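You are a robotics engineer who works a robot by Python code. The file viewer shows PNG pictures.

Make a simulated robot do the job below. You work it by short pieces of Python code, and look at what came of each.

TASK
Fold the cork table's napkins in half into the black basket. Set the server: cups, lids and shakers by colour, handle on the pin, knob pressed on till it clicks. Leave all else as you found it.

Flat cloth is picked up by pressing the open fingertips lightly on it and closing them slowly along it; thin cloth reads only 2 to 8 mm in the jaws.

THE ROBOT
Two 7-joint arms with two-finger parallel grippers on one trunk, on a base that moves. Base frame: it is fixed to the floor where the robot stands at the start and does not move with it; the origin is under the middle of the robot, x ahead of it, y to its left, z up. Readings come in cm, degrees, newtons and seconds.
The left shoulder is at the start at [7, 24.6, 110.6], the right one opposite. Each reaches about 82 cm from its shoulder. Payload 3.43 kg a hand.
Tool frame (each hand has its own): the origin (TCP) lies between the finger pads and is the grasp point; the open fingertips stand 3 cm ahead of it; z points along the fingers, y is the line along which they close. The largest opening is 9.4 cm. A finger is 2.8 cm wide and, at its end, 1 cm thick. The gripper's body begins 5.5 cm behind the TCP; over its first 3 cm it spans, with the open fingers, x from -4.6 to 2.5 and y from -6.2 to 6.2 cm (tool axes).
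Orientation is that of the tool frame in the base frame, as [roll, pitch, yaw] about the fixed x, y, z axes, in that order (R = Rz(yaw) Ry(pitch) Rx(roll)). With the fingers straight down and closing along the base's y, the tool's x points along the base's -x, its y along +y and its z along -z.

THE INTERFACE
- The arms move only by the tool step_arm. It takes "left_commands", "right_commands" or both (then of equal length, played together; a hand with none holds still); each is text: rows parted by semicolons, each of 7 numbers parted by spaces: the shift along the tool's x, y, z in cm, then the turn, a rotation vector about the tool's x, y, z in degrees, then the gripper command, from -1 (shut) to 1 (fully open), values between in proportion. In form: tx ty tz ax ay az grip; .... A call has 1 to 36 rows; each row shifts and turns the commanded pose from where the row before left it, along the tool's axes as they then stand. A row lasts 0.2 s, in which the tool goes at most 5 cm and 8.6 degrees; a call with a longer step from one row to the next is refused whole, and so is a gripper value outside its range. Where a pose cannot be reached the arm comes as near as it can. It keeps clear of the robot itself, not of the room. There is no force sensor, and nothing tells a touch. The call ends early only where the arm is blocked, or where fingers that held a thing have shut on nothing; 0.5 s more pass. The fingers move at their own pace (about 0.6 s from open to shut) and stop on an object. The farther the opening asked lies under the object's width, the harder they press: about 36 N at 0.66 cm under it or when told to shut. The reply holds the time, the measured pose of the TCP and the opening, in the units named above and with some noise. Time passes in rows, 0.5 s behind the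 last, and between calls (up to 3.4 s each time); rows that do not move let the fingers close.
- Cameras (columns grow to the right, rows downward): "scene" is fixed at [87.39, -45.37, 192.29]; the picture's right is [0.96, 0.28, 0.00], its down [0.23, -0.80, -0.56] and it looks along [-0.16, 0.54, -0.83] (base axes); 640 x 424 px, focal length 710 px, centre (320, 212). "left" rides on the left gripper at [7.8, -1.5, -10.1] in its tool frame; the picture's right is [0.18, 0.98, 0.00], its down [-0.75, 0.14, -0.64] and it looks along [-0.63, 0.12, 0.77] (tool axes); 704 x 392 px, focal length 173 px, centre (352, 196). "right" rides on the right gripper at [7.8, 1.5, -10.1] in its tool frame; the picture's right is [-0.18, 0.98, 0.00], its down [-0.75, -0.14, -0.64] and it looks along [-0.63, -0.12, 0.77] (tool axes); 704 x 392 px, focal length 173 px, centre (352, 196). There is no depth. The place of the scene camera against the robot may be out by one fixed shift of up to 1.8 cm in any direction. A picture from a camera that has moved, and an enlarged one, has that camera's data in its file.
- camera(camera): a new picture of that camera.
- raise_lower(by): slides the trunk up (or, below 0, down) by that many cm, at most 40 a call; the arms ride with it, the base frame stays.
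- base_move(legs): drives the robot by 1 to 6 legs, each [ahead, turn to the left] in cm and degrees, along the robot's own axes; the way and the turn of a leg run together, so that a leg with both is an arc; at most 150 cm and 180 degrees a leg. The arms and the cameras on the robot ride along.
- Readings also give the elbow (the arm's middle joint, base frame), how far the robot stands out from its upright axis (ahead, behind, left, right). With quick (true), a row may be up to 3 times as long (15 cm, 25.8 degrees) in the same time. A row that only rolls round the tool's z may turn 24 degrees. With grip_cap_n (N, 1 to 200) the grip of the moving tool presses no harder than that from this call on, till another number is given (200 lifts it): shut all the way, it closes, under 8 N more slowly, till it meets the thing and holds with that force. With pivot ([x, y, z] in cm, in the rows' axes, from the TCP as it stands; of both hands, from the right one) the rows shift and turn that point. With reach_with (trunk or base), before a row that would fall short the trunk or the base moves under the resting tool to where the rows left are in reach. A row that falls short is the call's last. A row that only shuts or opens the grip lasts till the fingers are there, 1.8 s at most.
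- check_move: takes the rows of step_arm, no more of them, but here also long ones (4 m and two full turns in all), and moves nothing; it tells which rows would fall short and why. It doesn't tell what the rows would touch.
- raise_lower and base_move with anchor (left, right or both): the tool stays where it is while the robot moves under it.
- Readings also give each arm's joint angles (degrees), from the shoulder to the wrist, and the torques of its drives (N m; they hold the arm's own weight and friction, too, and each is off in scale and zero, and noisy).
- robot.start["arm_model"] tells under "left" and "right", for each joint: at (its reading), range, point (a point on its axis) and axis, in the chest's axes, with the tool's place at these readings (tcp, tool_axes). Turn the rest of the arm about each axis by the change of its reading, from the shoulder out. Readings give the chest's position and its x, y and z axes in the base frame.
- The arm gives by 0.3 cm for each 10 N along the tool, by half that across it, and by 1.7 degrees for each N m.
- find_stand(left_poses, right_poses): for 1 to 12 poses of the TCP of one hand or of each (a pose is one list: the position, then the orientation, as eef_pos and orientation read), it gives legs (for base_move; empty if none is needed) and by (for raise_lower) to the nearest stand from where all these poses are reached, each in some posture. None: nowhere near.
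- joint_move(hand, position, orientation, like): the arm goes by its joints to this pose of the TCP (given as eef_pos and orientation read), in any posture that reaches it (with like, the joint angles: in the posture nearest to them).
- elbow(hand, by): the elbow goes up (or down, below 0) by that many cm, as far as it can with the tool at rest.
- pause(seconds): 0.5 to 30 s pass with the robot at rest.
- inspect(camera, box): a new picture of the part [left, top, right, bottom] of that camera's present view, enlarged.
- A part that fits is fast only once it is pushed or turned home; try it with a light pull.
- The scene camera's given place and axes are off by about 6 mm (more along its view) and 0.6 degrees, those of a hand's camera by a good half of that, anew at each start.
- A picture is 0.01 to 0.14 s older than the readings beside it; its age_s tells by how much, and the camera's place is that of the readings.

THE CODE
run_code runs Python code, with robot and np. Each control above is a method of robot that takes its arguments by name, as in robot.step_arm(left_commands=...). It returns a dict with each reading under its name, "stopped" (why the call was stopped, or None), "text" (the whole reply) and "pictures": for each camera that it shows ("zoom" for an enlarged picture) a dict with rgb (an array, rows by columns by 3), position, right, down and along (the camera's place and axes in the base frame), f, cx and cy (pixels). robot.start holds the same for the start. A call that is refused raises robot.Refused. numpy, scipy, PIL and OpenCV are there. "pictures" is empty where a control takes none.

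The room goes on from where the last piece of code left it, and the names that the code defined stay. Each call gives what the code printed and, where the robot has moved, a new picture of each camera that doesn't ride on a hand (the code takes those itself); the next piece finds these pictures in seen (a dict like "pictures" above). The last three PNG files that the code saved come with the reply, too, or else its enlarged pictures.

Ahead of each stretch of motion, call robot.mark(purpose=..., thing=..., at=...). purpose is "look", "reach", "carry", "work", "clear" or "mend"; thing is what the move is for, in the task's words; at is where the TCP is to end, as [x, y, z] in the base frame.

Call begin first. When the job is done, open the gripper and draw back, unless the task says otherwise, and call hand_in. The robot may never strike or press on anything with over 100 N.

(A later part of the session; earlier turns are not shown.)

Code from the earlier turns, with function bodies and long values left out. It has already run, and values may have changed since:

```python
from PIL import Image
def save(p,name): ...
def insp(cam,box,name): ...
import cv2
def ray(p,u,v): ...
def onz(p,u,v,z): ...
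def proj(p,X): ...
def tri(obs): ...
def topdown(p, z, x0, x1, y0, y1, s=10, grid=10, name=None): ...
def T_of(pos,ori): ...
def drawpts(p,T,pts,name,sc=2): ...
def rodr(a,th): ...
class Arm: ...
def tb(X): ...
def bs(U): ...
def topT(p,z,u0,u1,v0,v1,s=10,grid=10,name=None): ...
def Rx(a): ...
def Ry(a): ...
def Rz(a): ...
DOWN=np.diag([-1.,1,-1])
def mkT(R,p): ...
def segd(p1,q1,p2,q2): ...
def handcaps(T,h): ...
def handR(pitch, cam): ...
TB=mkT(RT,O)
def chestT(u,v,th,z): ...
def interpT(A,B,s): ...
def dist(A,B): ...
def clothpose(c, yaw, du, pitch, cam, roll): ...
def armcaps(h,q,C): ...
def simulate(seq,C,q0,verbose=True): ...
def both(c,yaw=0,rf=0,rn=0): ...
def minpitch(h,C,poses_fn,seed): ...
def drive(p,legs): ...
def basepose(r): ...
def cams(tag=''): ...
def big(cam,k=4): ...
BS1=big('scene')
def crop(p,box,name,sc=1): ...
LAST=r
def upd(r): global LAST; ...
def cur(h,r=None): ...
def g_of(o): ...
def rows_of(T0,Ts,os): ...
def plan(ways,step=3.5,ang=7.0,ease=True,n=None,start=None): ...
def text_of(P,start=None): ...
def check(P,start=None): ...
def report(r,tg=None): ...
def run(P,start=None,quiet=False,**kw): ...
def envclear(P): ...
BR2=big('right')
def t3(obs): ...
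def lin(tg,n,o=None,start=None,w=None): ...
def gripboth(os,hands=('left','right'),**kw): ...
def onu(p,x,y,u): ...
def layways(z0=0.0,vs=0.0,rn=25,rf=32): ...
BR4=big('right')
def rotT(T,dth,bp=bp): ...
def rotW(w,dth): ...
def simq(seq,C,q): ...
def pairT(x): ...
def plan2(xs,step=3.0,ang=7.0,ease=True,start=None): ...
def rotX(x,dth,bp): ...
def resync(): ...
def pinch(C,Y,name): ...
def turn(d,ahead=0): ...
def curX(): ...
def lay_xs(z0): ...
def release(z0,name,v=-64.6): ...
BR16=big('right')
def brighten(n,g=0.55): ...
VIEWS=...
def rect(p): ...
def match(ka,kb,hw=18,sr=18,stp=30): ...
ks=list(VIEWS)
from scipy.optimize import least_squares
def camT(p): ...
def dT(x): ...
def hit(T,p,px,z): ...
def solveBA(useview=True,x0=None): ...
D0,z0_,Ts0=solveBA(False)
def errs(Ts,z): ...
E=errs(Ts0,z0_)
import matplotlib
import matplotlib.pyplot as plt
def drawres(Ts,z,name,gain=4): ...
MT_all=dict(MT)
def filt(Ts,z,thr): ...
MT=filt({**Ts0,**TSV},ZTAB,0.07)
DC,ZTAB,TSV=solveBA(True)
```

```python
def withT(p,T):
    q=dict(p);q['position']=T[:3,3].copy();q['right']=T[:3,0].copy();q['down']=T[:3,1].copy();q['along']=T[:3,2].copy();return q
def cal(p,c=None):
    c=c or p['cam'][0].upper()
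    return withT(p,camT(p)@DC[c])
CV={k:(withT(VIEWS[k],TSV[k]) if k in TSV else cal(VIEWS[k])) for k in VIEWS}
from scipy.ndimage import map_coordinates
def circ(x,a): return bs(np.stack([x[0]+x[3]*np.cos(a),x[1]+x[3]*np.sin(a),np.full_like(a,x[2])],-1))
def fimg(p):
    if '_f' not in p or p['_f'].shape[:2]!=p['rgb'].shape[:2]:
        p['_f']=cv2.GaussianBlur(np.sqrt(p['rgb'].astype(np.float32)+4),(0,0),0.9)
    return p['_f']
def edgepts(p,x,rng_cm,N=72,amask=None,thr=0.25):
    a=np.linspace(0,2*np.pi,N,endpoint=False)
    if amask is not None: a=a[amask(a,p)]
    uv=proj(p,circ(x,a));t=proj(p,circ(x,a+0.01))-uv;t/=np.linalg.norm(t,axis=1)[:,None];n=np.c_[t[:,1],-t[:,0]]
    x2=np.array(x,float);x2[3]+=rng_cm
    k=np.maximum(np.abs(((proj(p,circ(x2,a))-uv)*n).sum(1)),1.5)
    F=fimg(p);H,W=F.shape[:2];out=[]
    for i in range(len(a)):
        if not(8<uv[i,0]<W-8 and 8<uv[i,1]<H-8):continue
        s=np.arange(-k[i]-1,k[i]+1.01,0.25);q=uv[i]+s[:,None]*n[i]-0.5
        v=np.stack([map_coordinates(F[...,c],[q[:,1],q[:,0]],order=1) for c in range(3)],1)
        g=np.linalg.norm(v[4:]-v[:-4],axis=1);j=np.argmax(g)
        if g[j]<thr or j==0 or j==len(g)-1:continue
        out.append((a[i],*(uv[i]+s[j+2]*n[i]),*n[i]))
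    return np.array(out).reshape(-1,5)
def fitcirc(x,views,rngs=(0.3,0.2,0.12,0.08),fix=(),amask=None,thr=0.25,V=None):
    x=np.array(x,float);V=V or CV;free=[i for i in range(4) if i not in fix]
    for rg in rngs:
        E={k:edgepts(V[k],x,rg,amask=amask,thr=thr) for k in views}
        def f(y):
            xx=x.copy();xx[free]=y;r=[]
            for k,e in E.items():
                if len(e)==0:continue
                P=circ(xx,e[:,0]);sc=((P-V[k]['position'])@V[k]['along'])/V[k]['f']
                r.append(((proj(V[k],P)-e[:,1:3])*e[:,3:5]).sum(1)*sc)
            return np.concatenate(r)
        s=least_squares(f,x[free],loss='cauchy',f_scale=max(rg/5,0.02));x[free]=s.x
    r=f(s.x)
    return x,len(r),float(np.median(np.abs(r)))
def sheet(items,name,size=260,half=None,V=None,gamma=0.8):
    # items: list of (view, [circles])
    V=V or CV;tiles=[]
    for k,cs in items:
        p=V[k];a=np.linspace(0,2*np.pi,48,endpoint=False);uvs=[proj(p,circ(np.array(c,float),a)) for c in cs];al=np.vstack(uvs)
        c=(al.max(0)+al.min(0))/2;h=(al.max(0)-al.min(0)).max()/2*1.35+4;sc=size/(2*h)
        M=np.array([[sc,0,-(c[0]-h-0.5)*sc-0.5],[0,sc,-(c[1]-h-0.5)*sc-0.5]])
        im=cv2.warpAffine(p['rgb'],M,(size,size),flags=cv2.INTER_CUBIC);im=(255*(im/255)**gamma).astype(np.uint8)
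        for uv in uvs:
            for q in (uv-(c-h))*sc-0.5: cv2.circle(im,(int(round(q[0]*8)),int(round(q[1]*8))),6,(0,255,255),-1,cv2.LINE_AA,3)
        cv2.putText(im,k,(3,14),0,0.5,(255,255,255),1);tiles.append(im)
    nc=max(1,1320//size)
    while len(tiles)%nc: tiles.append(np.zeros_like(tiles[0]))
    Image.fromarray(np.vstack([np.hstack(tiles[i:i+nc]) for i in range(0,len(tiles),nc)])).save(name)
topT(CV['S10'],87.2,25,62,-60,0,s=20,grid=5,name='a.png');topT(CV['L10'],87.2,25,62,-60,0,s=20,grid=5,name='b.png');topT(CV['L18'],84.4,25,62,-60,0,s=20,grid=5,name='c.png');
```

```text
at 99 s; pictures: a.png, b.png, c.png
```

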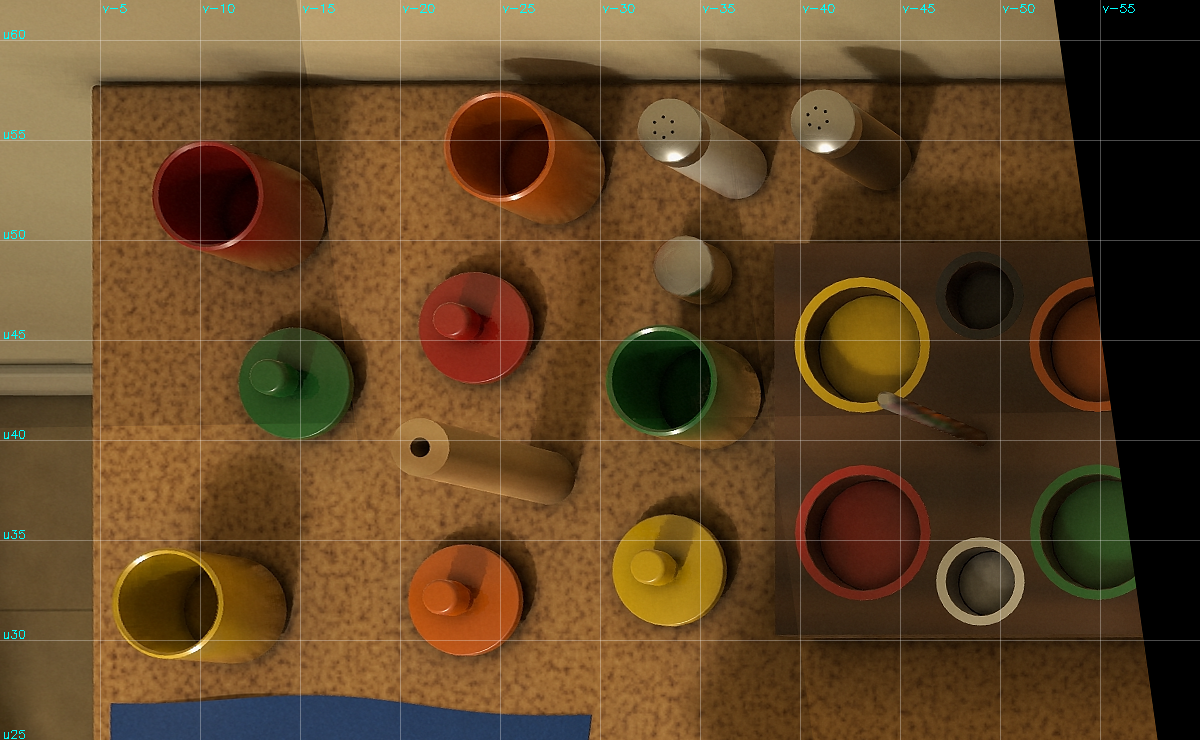

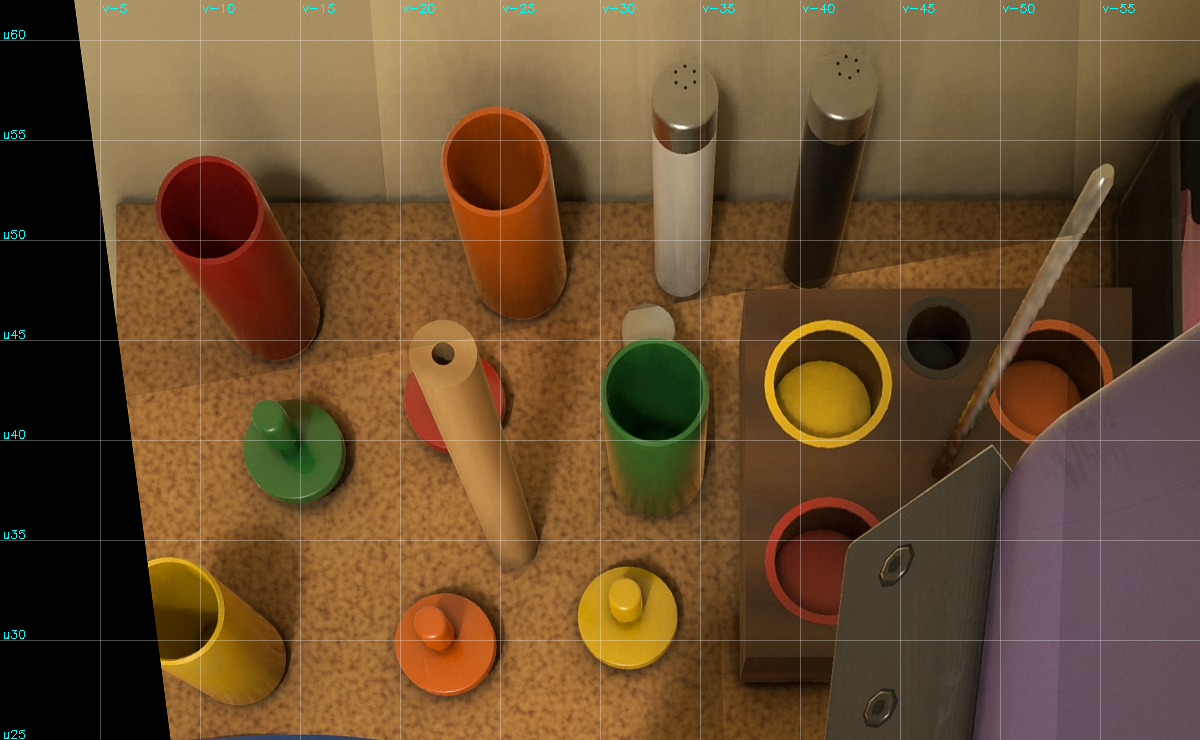

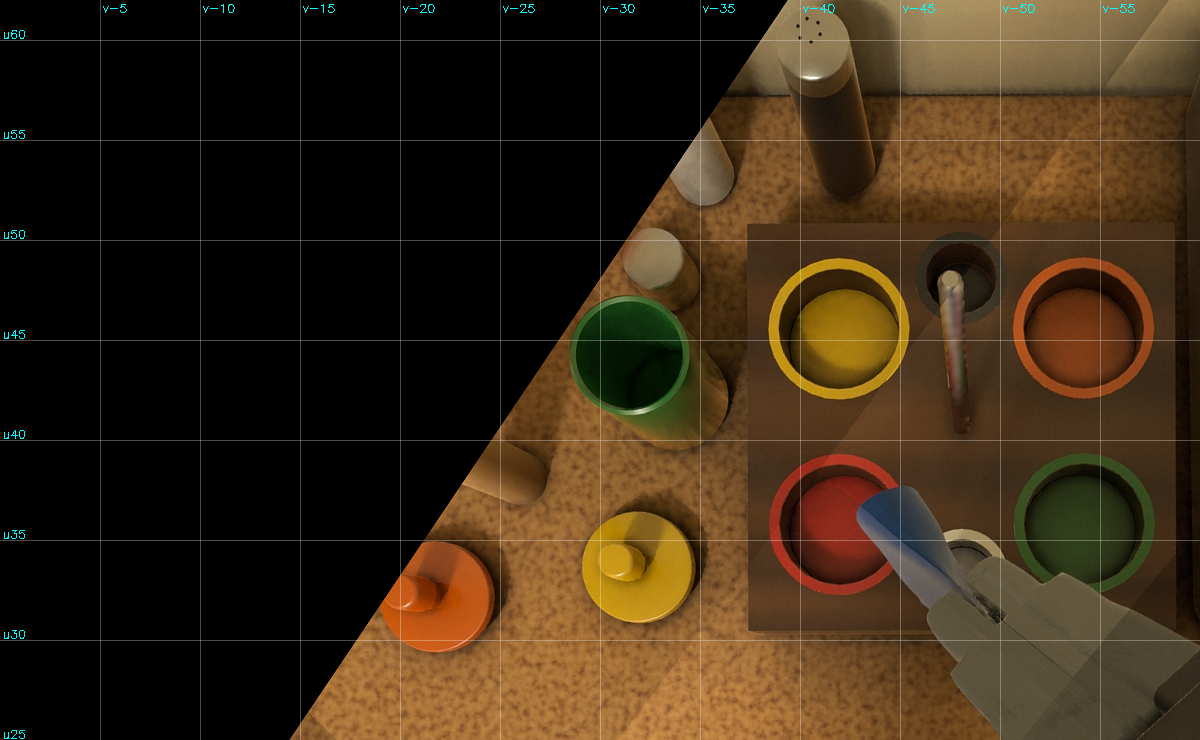

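```python
def init2(a,b,ka='S10',kb='L10',za=87.2,zb=87.2):
    pa=proj(CV[ka],bs([62-a[1]/20,-a[0]/20,za]));pb=proj(CV[kb],bs([62-b[1]/20,-b[0]/20,zb]))
    X,e=tri([(CV[ka],*pa),(CV[kb],*pb)]);return tb(X),e
I={}
for n,a,b,rr in [('cup_red',(207,195),(209,209),2.72),('cup_orange',(500,147),(496,162),2.72),('cup_green',(662,381),(655,392),2.72),('cup_yellow',(168,604),(170,611),2.72),
  ('sock_yellow',(862,345),(828,384),3.45),('sock_red',(862,532),(828,561),3.45),('sock_black',(980,295),(938,337),2.2),
  ('lid_green',(295,383),(294,449),2.9),('lid_orange',(465,600),(445,643),2.9),('lid_yellow',(668,570),(627,616),2.9),
  ('lk_green',(267,377),(267,416),0.85),('lk_orange',(440,597),(430,622),0.85),('lk_yellow',(648,567),(625,594),0.85),
  ('handle',(420,447),(443,353),1.45),('knob',(683,266),(648,330),1.45),('sh_white',(663,127),(685,77),0.5),('sh_black',(819,118),(847,67),0.5),('pin',(884,399),(1107,172),0.35)]:
    X,e=init2(a,b);I[n]=[*X,rr];print(n,X,e)
FIT={}
def dofit(n,views,x=None,**kw):
    x,N,e=fitcirc(I[n] if x is None else x,views,**kw);FIT[n]=x;print(n,np.round(x,3),N,'%.3f'%e);return [(k,[x]) for k in views]
it=[]
it+=dofit('cup_red',['S10','L1','L8','L10','L15'])
it+=dofit('cup_orange',['S10','L8','L10','L15','R15'])
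it+=dofit('cup_green',['S10','L8','L10','L18','R1'])
it+=dofit('cup_yellow',['S10','L1','L15','L16','R15'])
sheet(it,'a.png')
```

```text
cup_red [52.42 -9.9  86.6 ] [0.02 0.02]
cup_orange [ 54.84 -24.6   86.57] [0. 0.]
cup_green [ 43.08 -32.74  86.56] [0.01 0.01]
cup_yellow [31.85 -7.91 86.59] [0. 0.]
sock_yellow [ 45.22 -42.07  84.98] [0. 0.]
sock_red [ 35.66 -42.07  84.95] [0.02 0.02]
sock_black [ 47.79 -48.07  84.94] [0.02 0.02]
lid_green [ 43.66 -11.64  82.94] [0.01 0.01]
lid_orange [ 32.38 -20.44  82.93] [0.02 0.02]
lid_yellow [ 33.94 -31.02  82.93] [0.02 0.02]
lk_green [ 43.61 -11.57  84.84] [0.02 0.02]
lk_orange [ 32.36 -20.46  84.9 ] [0.01 0.01]
lk_yellow [ 33.9  -31.06  84.86] [0.01 0.01]
handle [ 38.89 -24.21  91.96] [0. 0.]
knob [ 49.55 -32.27  83.79] [0.01 0.01]
sh_white [ 55.06 -34.19  89.05] [0.01 0.01]
sh_black [ 55.56 -41.77  88.99] [0.05 0.05]
pin [ 40.46 -48.12  95.88] [0. 0.]
cup_red [52.46 -9.86 86.54  2.48] 359 0.011
cup_orange [ 54.92 -24.53  86.54   2.48] 357 0.009
cup_green [ 43.13 -32.68  86.54   2.48] 354 0.009
cup_yellow [31.92 -7.85 86.55  2.49] 353 0.009
at 99 s; pictures: a.png
```

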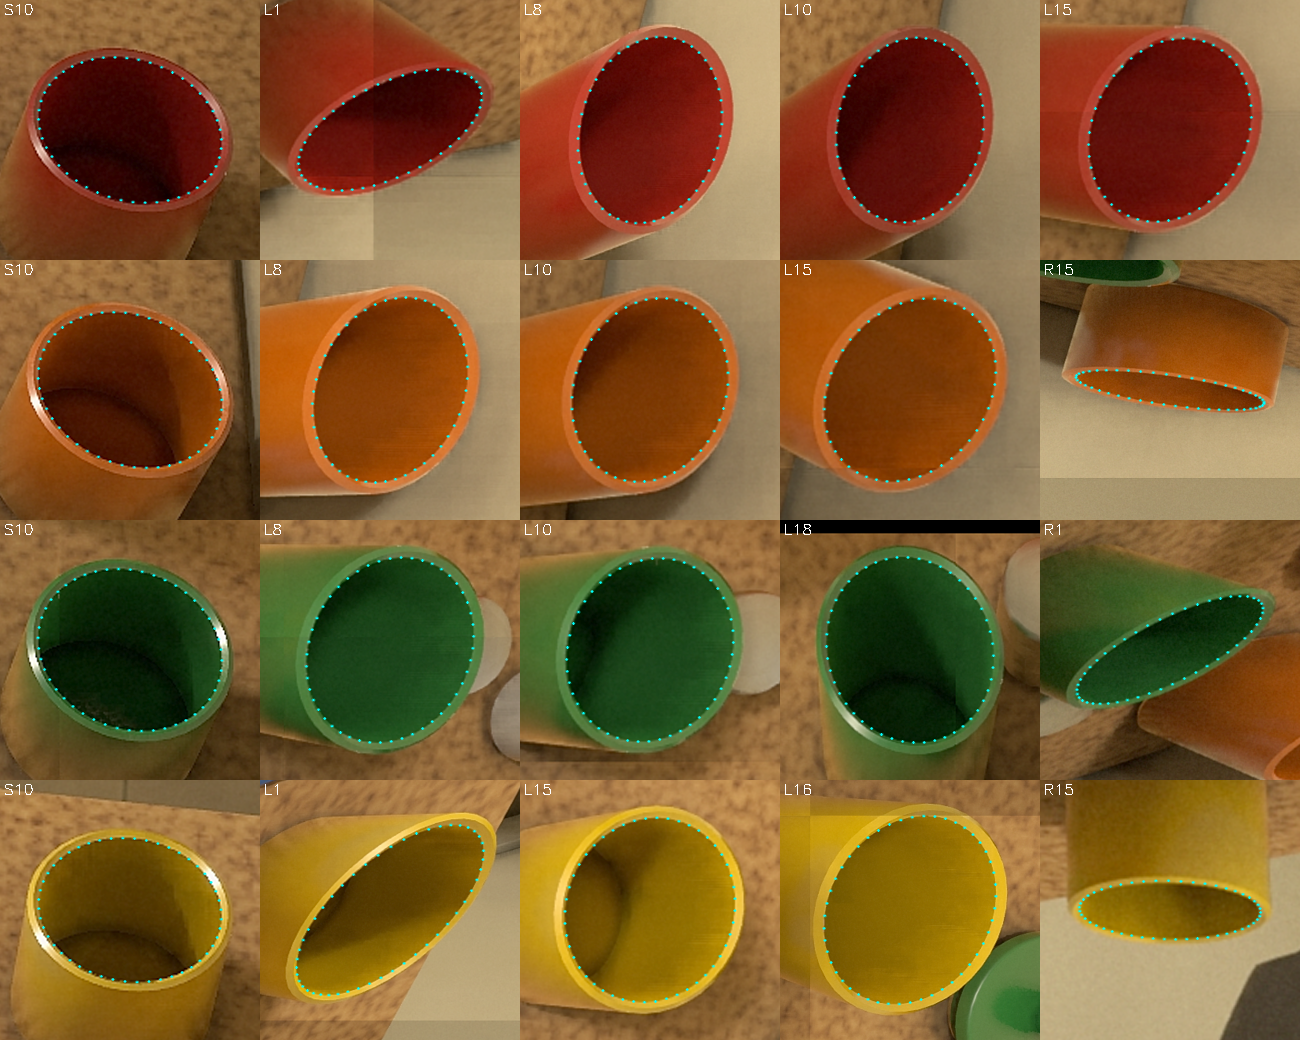

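```python
I['sock_yellow'][3]=2.95;I['sock_red'][3]=2.95
I['sock_orange']=[45.22,-54.1,84.95,2.95];I['sock_green']=[35.66,-54.1,84.95,2.95];I['sock_white']=[33.1,-48.1,84.95,1.75];I['sock_black'][3]=1.75
it=[]
it+=dofit('sock_yellow',['S10','L1','L6','L18','L10'])
it+=dofit('sock_red',['S10','L1','L3','L14','R1'])
it+=dofit('sock_orange',['L6','L14','L18','L1','R1'])
it+=dofit('sock_green',['L3','L18','R1','R6','L1'])
it+=dofit('sock_white',['S10','L1','L3','R1','L14'])
it+=dofit('sock_black',['S10','L6','L13','L10','L8'],thr=0.1)
sheet(it,'a.png',size=220)
I['lid_red']=[46.8,-20.8,82.93,2.9]
it=[]
it+=dofit('lid_green',['S10','L1','L8','L10','L15'])
it+=dofit('lid_orange',['S10','L1','L8','L10','L9'])
it+=dofit('lid_yellow',['S10','L1','L8','L10','L18'])
it+=dofit('lid_red',['S10','L15','L16','S23','S1'])
sheet(it,'b.png')
it=[]
it+=dofit('handle',['S10','L1','L8','L10','L15'],x=[*I['handle'][:3],0.55],rngs=(0.2,0.12,0.08))
it+=dofit('knob',['S10','L6','L13','L18','L14'])
it+=dofit('pin',['S10','L6','L14','L18','L10'],rngs=(0.15,0.1,0.06))
sheet(it,'c.png')
```

```text
sock_yellow [ 45.25 -42.06  84.95   2.95] 357 0.011
sock_red [ 35.65 -42.09  84.95   2.94] 359 0.011
sock_orange [ 45.29 -54.06  84.95   2.94] 345 0.009
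sock_green [ 35.69 -54.09  84.96   2.93] 345 0.013
sock_white [ 33.17 -48.09  84.97   1.75] 360 0.009
sock_black [ 47.77 -48.05  84.94   1.72] 354 0.008
lid_green [ 43.67 -11.56  82.94   2.89] 326 0.015
lid_orange [ 32.39 -20.39  82.95   2.89] 334 0.011
lid_yellow [ 33.94 -31.02  82.94   2.9 ] 336 0.012
lid_red [ 46.59 -20.93  82.93   2.88] 342 0.017
handle [ 38.9  -24.18  91.94   0.46] 360 0.006
knob [ 49.63 -32.25  83.67   1.55] 256 0.028
pin [ 40.47 -48.09  95.79   0.36] 240 0.019
at 99 s; pictures: a.png, b.png, c.png
```

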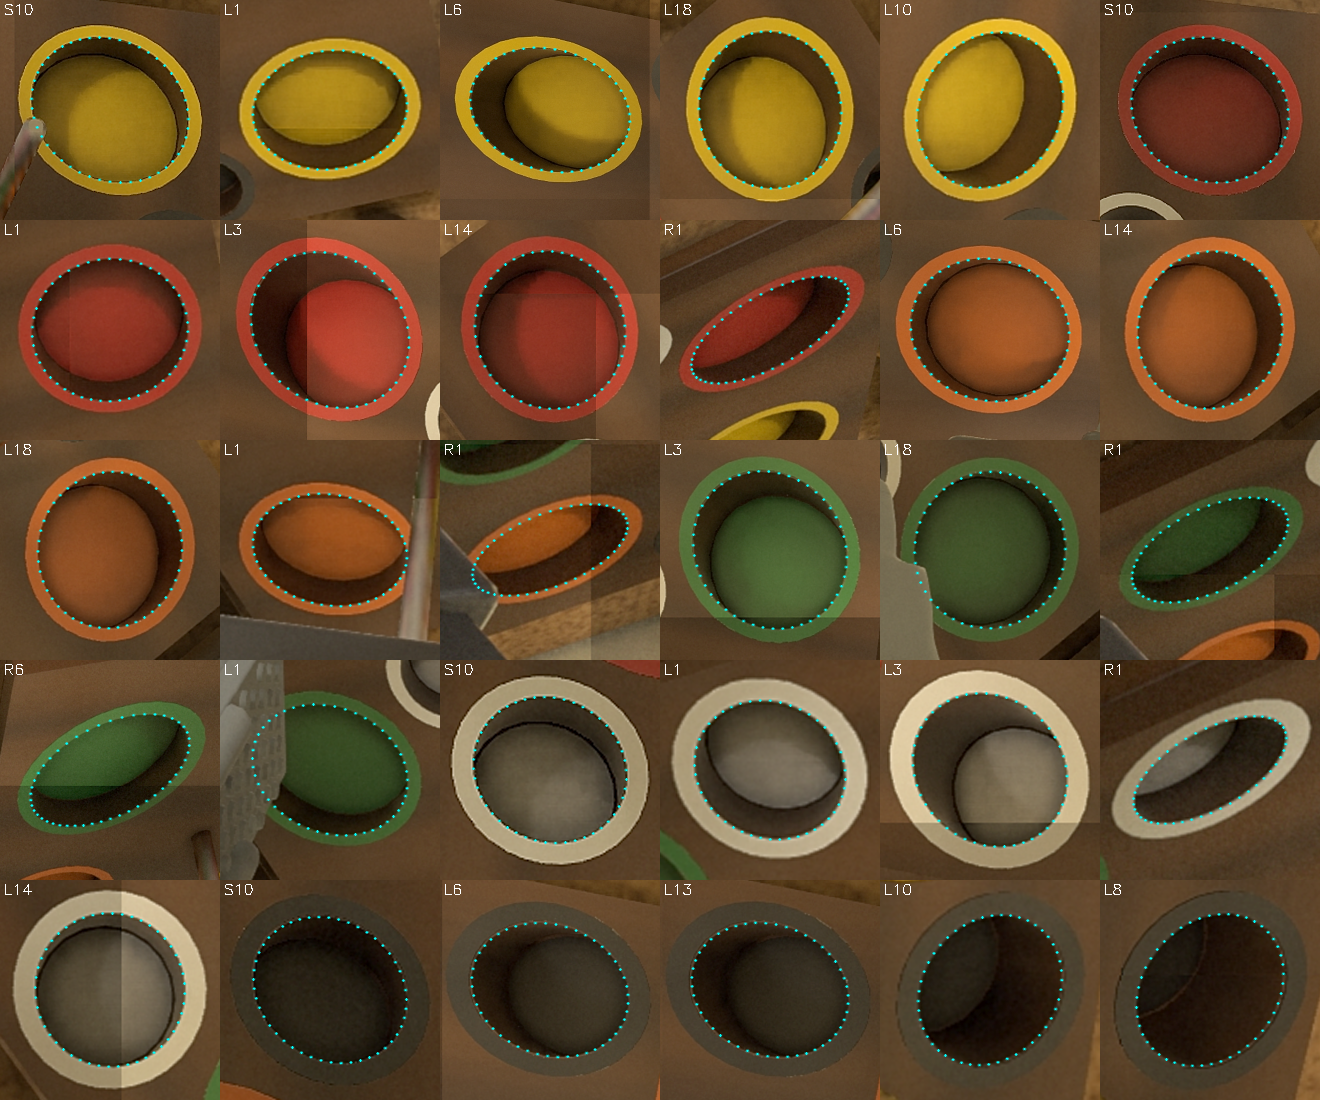

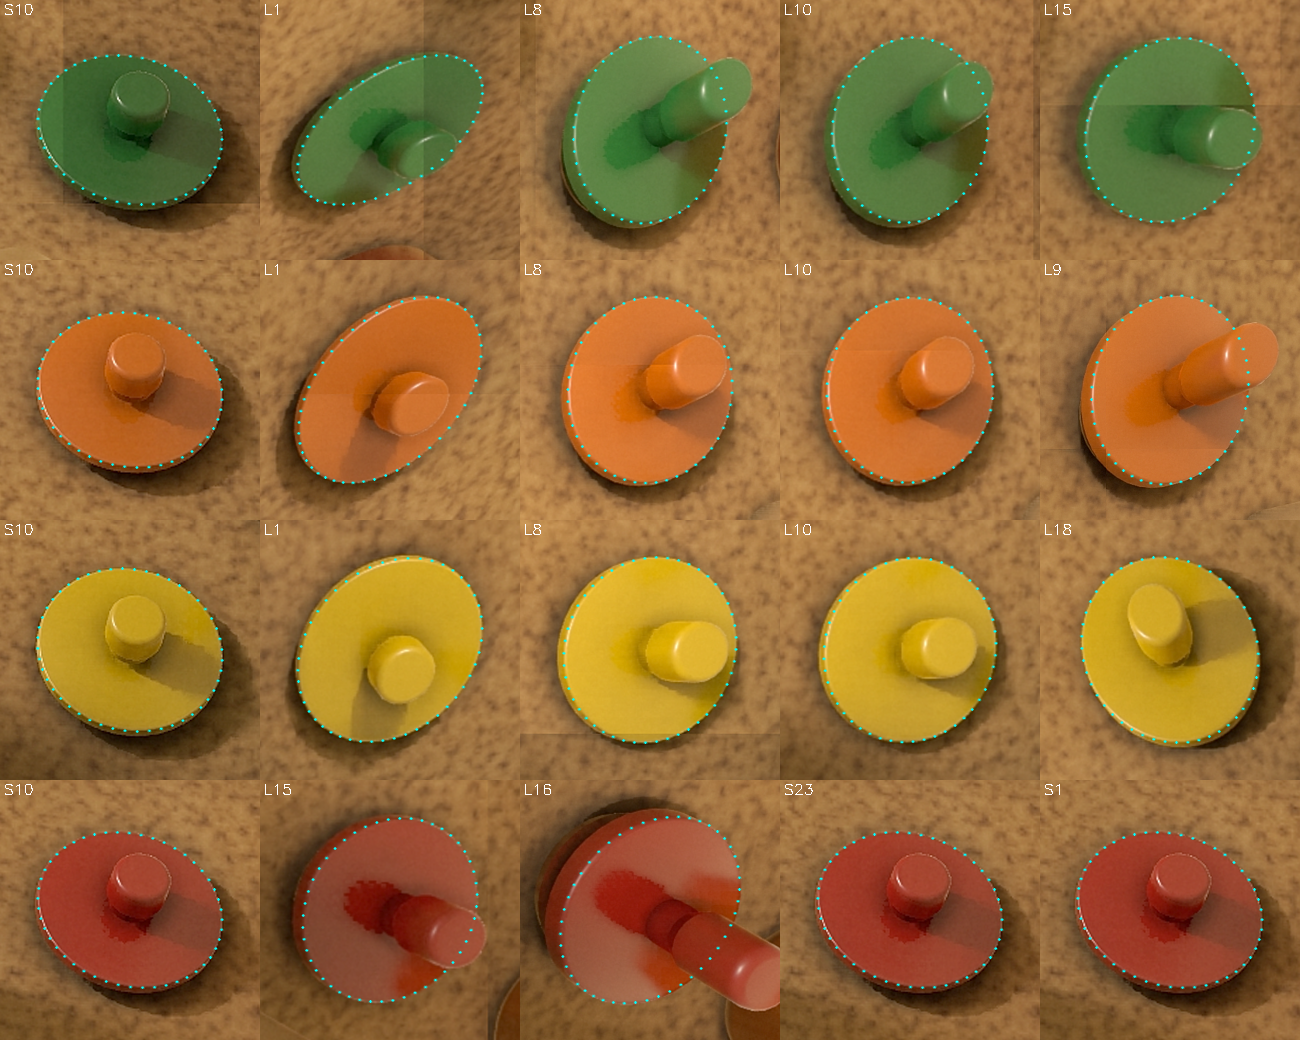

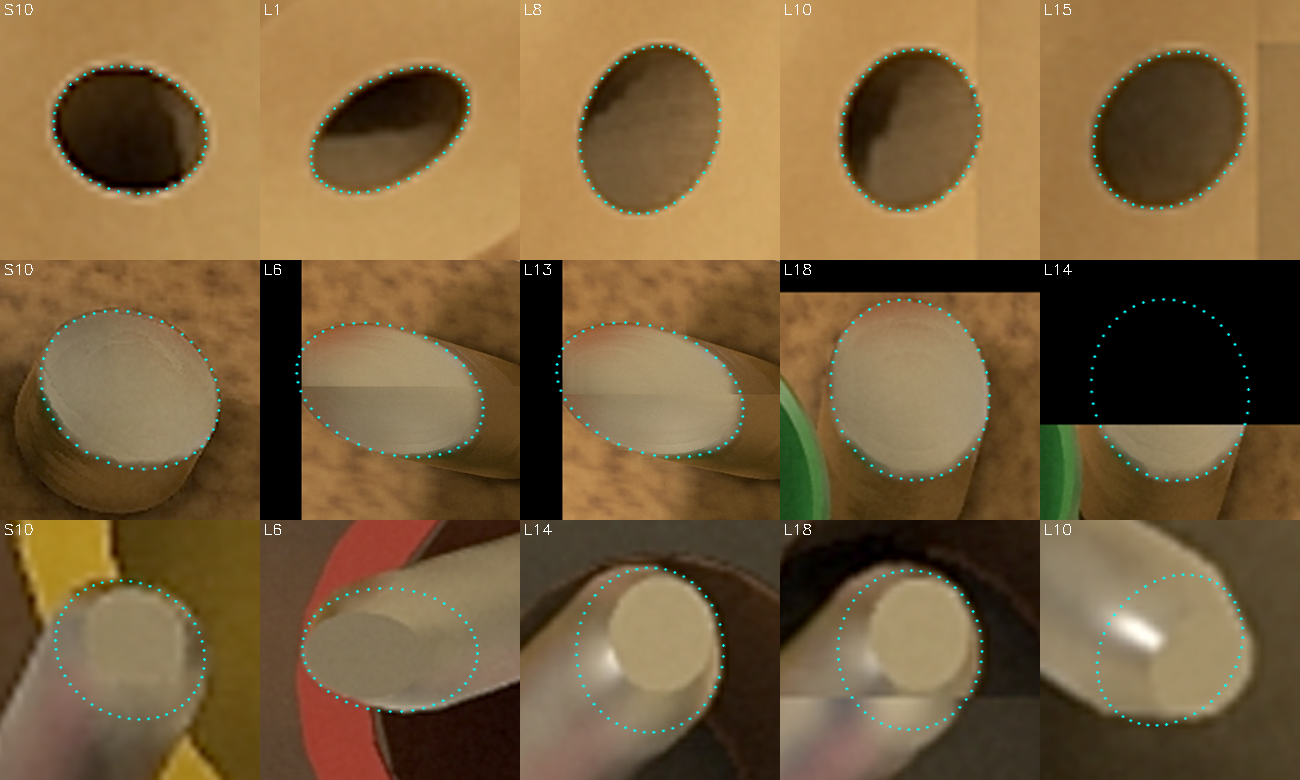

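```python
it=[]
it+=dofit('floor_orange',['L6','L13','L14','L18','L23'],x=[45.29,-54.06,82.95,2.9],fix=(0,1),rngs=(0.2,0.12,0.08),thr=0.15)
it+=dofit('floor_white',['S10','L14','L1','L3','S1'],x=[33.17,-48.09,82.95,1.7],fix=(0,1),rngs=(0.2,0.12,0.08),thr=0.15)
it+=dofit('capw',['S10','L8','L10','S23','L9'],x=[55.06,-34.19,88.7,1.6])
it+=dofit('capb',['S10','L6','L8','L10','L13'],x=[55.56,-41.77,88.7,1.6])
it+=dofit('handle_o',['S10','L1','L8','L10','L15'],x=[38.9,-24.18,91.94,1.4])
sheet(it,'a.png')
def cyl(c,zs,r): return [[c[0],c[1],z,r] for z in zs]
it=[(k,cyl([55.06,-34.19],[81.95,87.7,88.7],1.55)) for k in ['S10','L8','R10']]+[(k,cyl([55.56,-41.77],[81.95,87.7,88.7],1.55)) for k in ['S10','L6','L18']]
sheet(it,'b.png',size=440)
CV['R16']=cal(BR16);CV['R2']=cal(BR2);CV['R4']=cal(BR4)
c=FIT['lid_orange'];c2=FIT['lid_yellow'];c3=FIT['knob']
it=[('R16',[[c[0],c[1],82.95,2.9],[c[0],c[1],81.95,2.35],[c[0],c[1],84.9,0.9]]),('R16',[[c2[0],c2[1],82.95,2.9],[c2[0],c2[1],81.95,2.35]]),('L16',[[*FIT['lid_red'][:2],82.95,2.9],[*FIT['lid_red'][:2],81.95,2.35]]),
    ('L6',cyl(c3,[81.95,83.7],1.55)),('S10',cyl(c3,[81.95,83.7],1.55)),('R4',cyl([40.47,-48.08],[84.95,95.7],0.4))]
sheet(it,'c.png',size=440)
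```

```text
floor_orange [ 45.29 -54.06  83.57   2.83] 301 0.022
floor_white [ 33.17 -48.09  83.49   1.68] 275 0.023
capw [ 55.11 -34.17  88.49   1.58] 249 0.013
capb [ 55.54 -41.74  88.51   1.59] 291 0.013
handle_o [ 38.89 -24.18  91.94   1.4 ] 310 0.007
at 99 s; pictures: a.png, b.png, c.png
```

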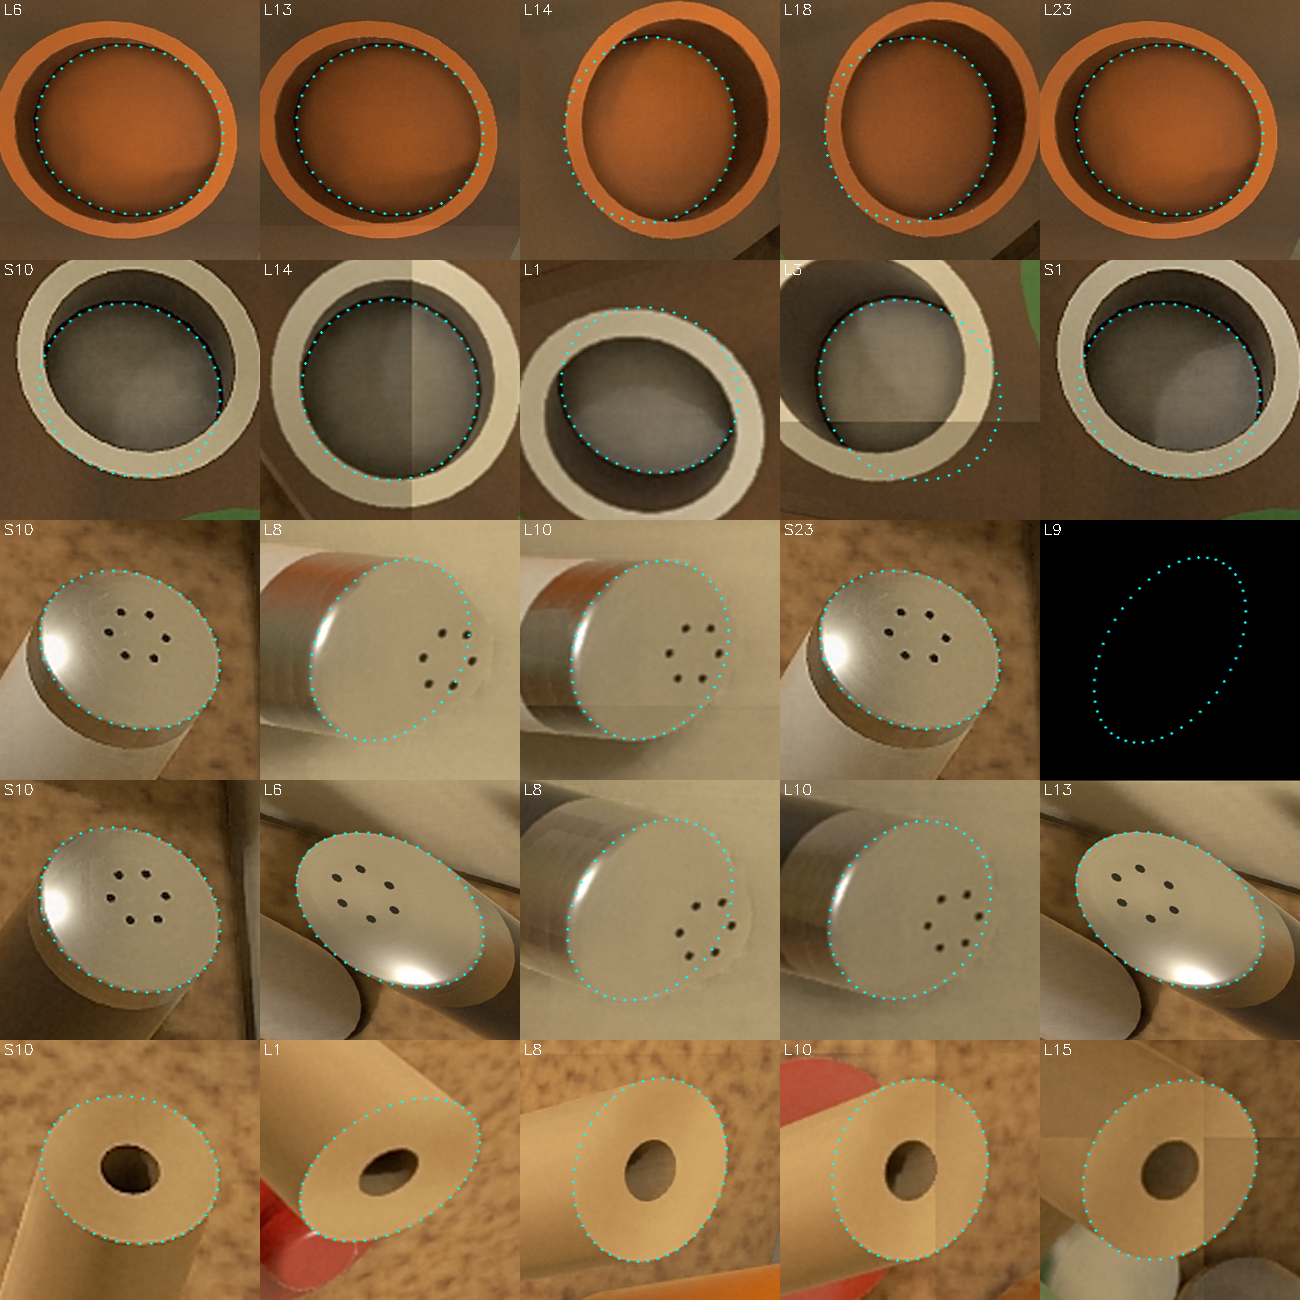

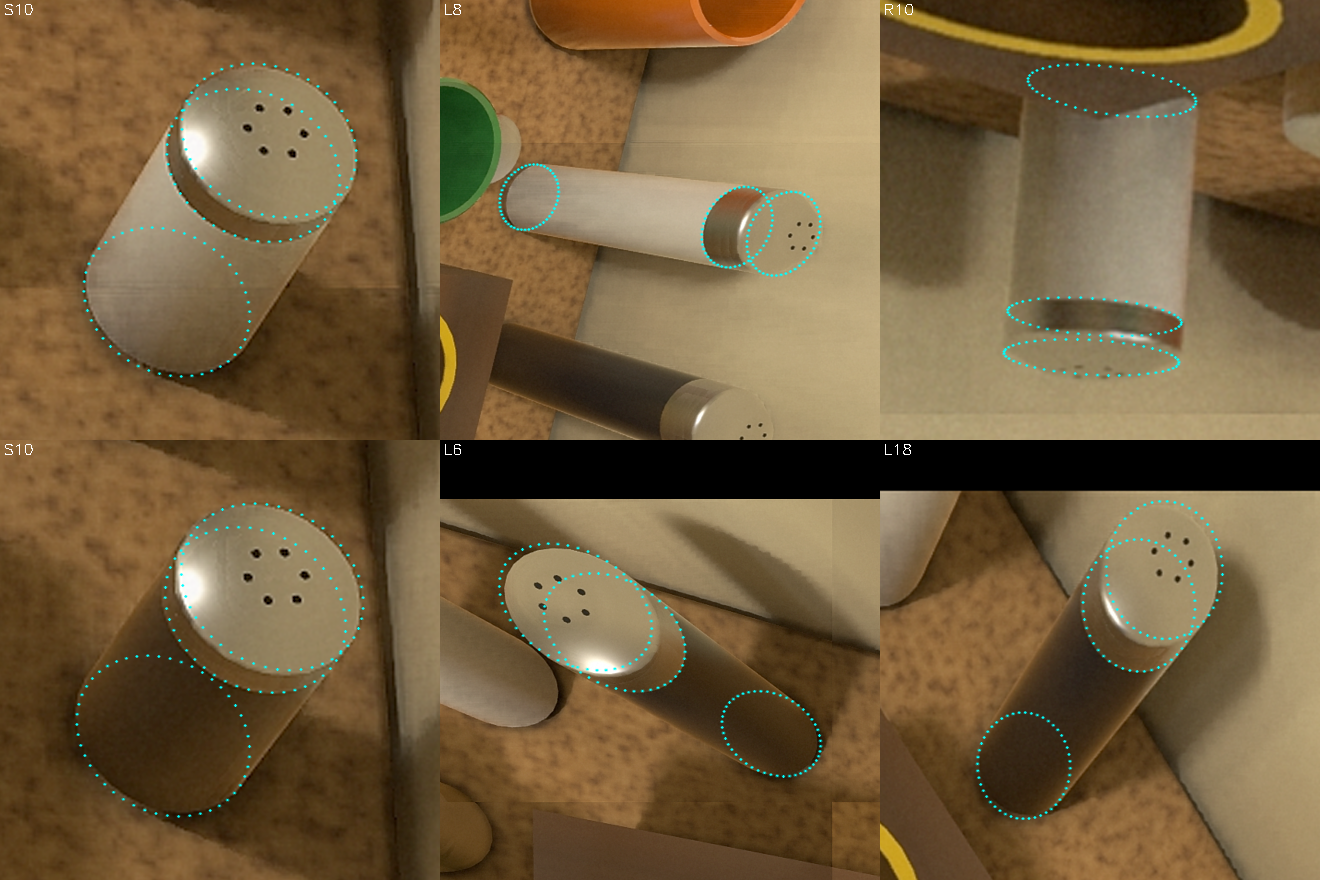

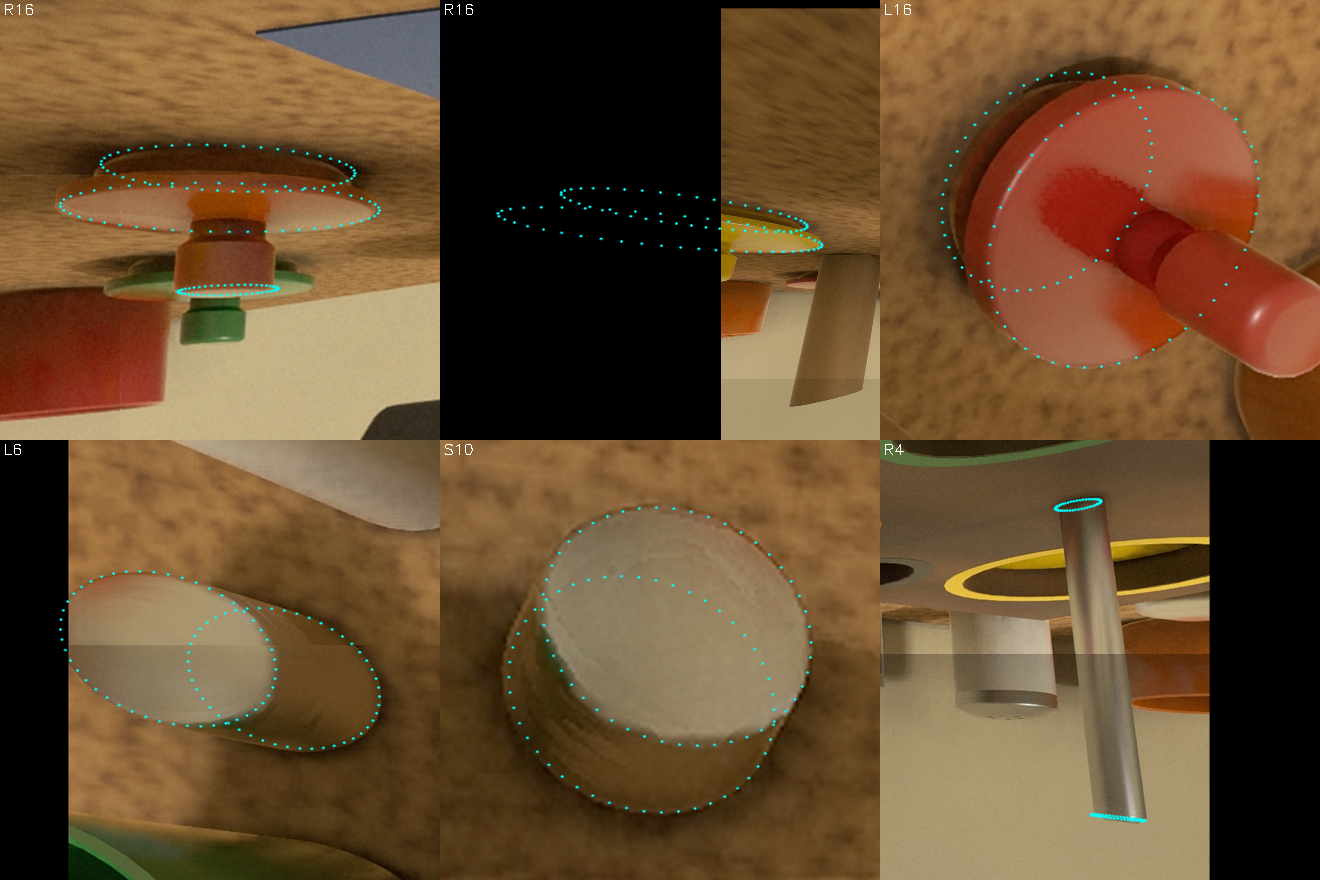

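```python
ZT=81.95;ZS=84.95;ZF=83.47
XY={k:FIT[k][:2].copy() for k in FIT}
XY['sh_white']=np.array([55.09,-34.18]);XY['sh_black']=np.array([55.55,-41.75]);XY['pin']=np.array([40.47,-48.08]);XY['knob']=np.array([49.62,-32.25])
SHAPE={'cup':[(2.76,0,4.6)],'lid':[(2.9,0,1.0),(0.92,1,2.95)],'sh':[(1.6,0,7.1)],'handle':[(1.4,0,10)],'knob':[(1.56,0,1.8)],'pin':[(0.4,0,14)]}
POS={k:np.array([*XY[k],ZT]) for k in ['cup_red','cup_orange','cup_green','cup_yellow','lid_red','lid_orange','lid_green','lid_yellow','sh_white','sh_black','handle','knob','pin']}
def boxpts(x0,x1,y0,y1,z0,z1,d=0.5):
    g=[np.linspace(a,b,max(2,int(np.ceil((b-a)/d))+1)) for a,b in [(x0,x1),(y0,y1),(z0,z1)]]
    X,Y,Z=np.meshgrid(*g,indexing='ij');m=np.ones(X.shape,bool);m[1:-1,1:-1,1:-1]=False
    return np.c_[X[m],Y[m],Z[m]]
def cylpts(r,z0,z1,d=0.6):
    a=np.linspace(0,2*np.pi,max(12,int(2*np.pi*r/d)),endpoint=False);zs=np.linspace(z0,z1,max(2,int((z1-z0)/d)+1))
    return np.array([[r*np.cos(t),r*np.sin(t),z] for t in a for z in zs])
BODY=np.vstack([boxpts(-2.6,2.6,-6.3,6.3,-11.5,-5.5),boxpts(-4.6,-2.5,-1.9,1.9,-10.5,-5.5),boxpts(7,11.2,-3.3,0.3,-13.6,-9.3),boxpts(3,7,-2.3,-0.5,-13.3,-11.5),cylpts(4.7,-24,-11.5,1.0)])
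def handpts(o):
    f=np.vstack([boxpts(-1.4,1.4,o/2,o/2+1.0,1,3),boxpts(-1.5,1.5,o/2,o/2+1.9,-5.5,1.2)])
    return np.vstack([BODY,f,f*[1,-1,1]])
def sdf(P,skip=()):
    out={}
    for n,c in POS.items():
        if n in skip: continue
        rr=np.hypot(P[:,0]-c[0],P[:,1]-c[1]);d=99
        for r_,z0,z1 in SHAPE[n.split('_')[0]]:
            a=rr-r_;b=P[:,2]-c[2]-z1
            d=min(d,(np.hypot(np.maximum(a,0),np.maximum(b,0))+np.minimum(np.maximum(a,b),0)).min())
        out[n]=d
    for n,(u0,u1,v0,v1,z) in dict(server=(30.4,50.6,-59,-37.4,ZS),basket=(30,60,-78,-60,85.6)).items():
        if n in skip: continue
        q=np.c_[np.maximum(u0-P[:,0],P[:,0]-u1),np.maximum(v0-P[:,1],P[:,1]-v1),P[:,2]-z]
        out[n]=(np.linalg.norm(np.maximum(q,0),axis=1)+np.minimum(q.max(1),0)).min()
    out['wall']=59.6-P[:,0].max()
    if 'table' not in skip: out['table']=P[:,2].min()-ZT
    return out
TBi=np.linalg.inv(TB)
def clear(path,held=None,G=None,skip=(),oskip=(),top=4):
    """path: list of (T,opening); held: name with G = object base pose in tool frame"""
    best={}
    for i,(T,o) in enumerate(path):
        Tt=TBi@T;P=handpts(o)@Tt[:3,:3].T+Tt[:3,3]
        for n,d in sdf(P,skip=tuple(skip)+((held,) if held else ())).items():
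            if d<best.get('hand-'+n,(99,))[0]: best['hand-'+n]=(round(float(d),2),i)
        if held:
            To=Tt@G;P=np.vstack([cylpts(*s) for s in SHAPE[held.split('_')[0]]])@To[:3,:3].T+To[:3,3]
            for n,d in sdf(P,skip=(held,'table')+tuple(oskip)).items():
                if d<best.get('obj-'+n,(99,))[0]: best['obj-'+n]=(round(float(d),2),i)
    return sorted(best.items(),key=lambda kv:kv[1][0])[:top]
def H(xy,ztip,yaw,tilt):
    R=Rz(yaw)@Ry(-tilt)@DOWN
    return R,np.array([xy[0],xy[1],ztip])
def HP(xy,zc,yaw,tilt,back=0.9):
    """hand pose whose pad point (back cm behind the tips, on the tool axis) is at (xy,zc)"""
    R=Rz(yaw)@Ry(-tilt)@DOWN
    return TB@mkT(R,np.array([xy[0],xy[1],zc])-(3-back)*R[:,2])
bp=basepose(LAST);qn={'left':LAST['left_joint angles']}
for th in [-40,-46]:
  print('=====',th)
  C=chestT(bp[0],bp[1],th,110.6)
  seq=[('mid',HP([40,-45],101,90,10))]
  for n,s,y0,y1,t in [('cup_green','sock_green',10,0,0),('cup_yellow','sock_yellow',20,20,0),('cup_orange','sock_orange',15,25,10),('cup_red','sock_red',25,0,17),('sh_black','sock_black',0,15,12),('handle','pin',0,0,0)]:
      seq+=[(n,HP(XY[n],85.6,y0,t)),('up',HP(XY[n],95,y0,t)),(s,HP(XY[s],87.1 if s!='pin' else 105,y1,t))]
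  simulate([(n,{'left':T}) for n,T in seq],C,qn)
```

```text
===== -40
mid clear 99.0
    left [ 130.   72.   59.   87.  -35. -134. -169.] err 0.01 reach 49.4 elbow [ 17.7  -24.06 116.8 ]
cup_green clear 99.0
    left [  35.   78.  144.  108.  -44. -161. -169.] err 23.44 reach 41.5 elbow [ 15.9  -20.87 105.74]
up clear 99.0
    left [  47.   84.  144.  109.  -32. -161. -169.] err 22.74 reach 41.2 elbow [ 15.32 -19.55 109.17]
sock_green clear 99.0
    left [  43.   60.  144.  116.  -41. -161. -169.] err 17.11 reach 38.5 elbow [ 18.3  -28.   100.37]
cup_yellow clear 99.0
    left [  99.  113.   70.  120.  -49. -161. -169.] err 28.21 reach 36.4 elbow [  4.19 -11.45 108.17]
up clear 99.0
    left [  89.  117.   95.  121.  -35. -161. -169.] err 28.04 reach 36.2 elbow [  2.48 -10.7  110.98]
sock_yellow clear 99.0
    left [ 167.  106.   23.  119.  -40. -161. -169.] err 21.75 reach 36.8 elbow [ 11.96 -17.4  103.15]
cup_orange clear 99.0
    left [ 167.  100.   13.  107.  -59. -161. -169.] err 29.68 reach 42.1 elbow [ 12.87 -17.48 105.76]
up clear 99.0
    left [ 167.   93.   22.  104.  -49. -161. -169.] err 28.70 reach 43.3 elbow [ 13.63 -17.69 109.44]
sock_orange clear 99.0
    left [ 167.  110.   20.  131.  -51. -161. -169.] err 23.73 reach 31.7 elbow [ 11.29 -17.58 101.23]
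cup_red clear 99.0
    left [ 166.   99.    8.   94.  -68. -161. -169.] err 30.12 reach 47.1 elbow [ 12.94 -17.47 106.05]
up clear 99.0
    left [ 118.   95.   65.   95.  -59. -161. -169.] err 29.59 reach 46.5 elbow [ 12.41 -16.52 109.62]
sock_red clear 99.0
    left [ 167.   99.    7.  141.  -58. -161. -169.] err 18.77 reach 27.0 elbow [ 12.99 -17.53 106.03]
sh_black clear 99.0
    left [ 167.  100.   12.  124.  -60. -161. -169.] err 32.17 reach 34.7 elbow [ 12.88 -17.49 105.75]
up clear 99.0
    left [ 167.   91.   22.  121.  -48. -161. -169.] err 30.88 reach 35.9 elbow [ 13.79 -17.82 110.37]
sock_black clear 99.0
    left [ 167.  104.   18.  128.  -53. -161. -169.] err 24.58 reach 32.8 elbow [ 12.23 -17.43 103.76]
handle clear 99.0
    left [ 142.   95.   28.  122.  -48. -161. -169.] err 27.34 reach 35.6 elbow [ 12.7  -16.91 108.07]
up clear 99.0
    left [  89.   97.   96.  122.  -34. -161. -169.] err 27.16 reach 35.5 elbow [ 11.37 -15.61 110.91]
pin clear 99.0
    left [  65.   71.  144.  110.  -21. -161. -169.] err 19.65 reach 41.0 elbow [ 18.68 -24.65 108.17]
===== -46
mid clear 99.0
    left [ 166.   78.   22.   92.  -35. -134. -169.] err 0.02 reach 47.6 elbow [ 17.67 -24.1  116.72]
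cup_green clear 99.0
    left [  30.   85.  144.  108.  -42. -161. -169.] err 23.96 reach 41.6 elbow [ 17.99 -23.59 108.18]
up clear 99.0
    left [ 129.   98.   63.  113.  -32. -161. -169.] err 23.02 reach 39.7 elbow [ 15.18 -20.2  108.66]
sock_green clear 99.0
    left [ 167.  108.   19.  134.  -39. -161. -169.] err 19.56 reach 30.0 elbow [ 15.19 -21.85 102.37]
cup_yellow clear 99.0
    left [  95.  121.   73.  121.  -51. -161. -169.] err 29.09 reach 36.0 elbow [  4.62 -13.32 108.7 ]
up clear 99.0
    left [  88.  125.   95.  122.  -36. -161. -169.] err 29.01 reach 35.8 elbow [  2.75 -12.64 111.45]
sock_yellow clear 99.0
    left [ 167.  106.   22.  113.  -41. -161. -169.] err 19.52 reach 39.7 elbow [ 15.54 -21.78 103.48]
cup_orange clear 99.0
    left [ 167.  100.   11.   99.  -60. -161. -169.] err 29.10 reach 45.3 elbow [ 16.35 -21.98 105.82]
up clear 99.0
    left [ 150.   94.   37.   97.  -51. -161. -169.] err 28.50 reach 45.9 elbow [ 16.66 -21.77 109.26]
sock_orange clear 99.0
    left [ 167.  108.   21.  124.  -49. -161. -169.] err 19.32 reach 34.7 elbow [ 15.08 -21.83 102.15]
cup_red clear 99.0
    left [ 127.  103.   46.   95.  -68. -161. -169.] err 30.56 reach 46.6 elbow [ 13.45 -18.91 106.29]
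up clear 99.0
    left [  98.  103.   84.   97.  -59. -161. -169.] err 30.08 reach 46.0 elbow [ 12.83 -17.98 109.83]
sock_red clear 99.0
    left [ 167.   96.    4.  136.  -56. -161. -169.] err 17.62 reach 29.1 elbow [ 16.71 -22.12 107.13]
sh_black clear 99.0
    left [ 167.   99.   11.  117.  -60. -161. -169.] err 29.62 reach 37.7 elbow [ 16.39 -21.99 105.96]
up clear 99.0
    left [ 167.   92.   21.  115.  -49. -161. -169.] err 28.53 reach 38.8 elbow [ 17.17 -22.35 110.04]
sock_black clear 99.0
    left [ 167.  103.   17.  122.  -52. -161. -169.] err 21.18 reach 35.8 elbow [ 15.84 -21.85 104.25]
handle clear 99.0
    left [ 102.  102.   65.  125.  -50. -161. -169.] err 27.78 reach 34.5 elbow [ 13.16 -18.33 108.67]
up clear 99.0
    left [  85.  106.   98.  125.  -34. -161. -169.] err 27.70 reach 34.3 elbow [ 11.61 -17.04 111.44]
pin clear 99.0
    left [  36.   95.  144.  128.  -16. -161. -169.] err 38.77 reach 32.9 elbow [ 16.38 -21.5  112.54]
at 99 s; pictures: none, as the robot has not moved
```

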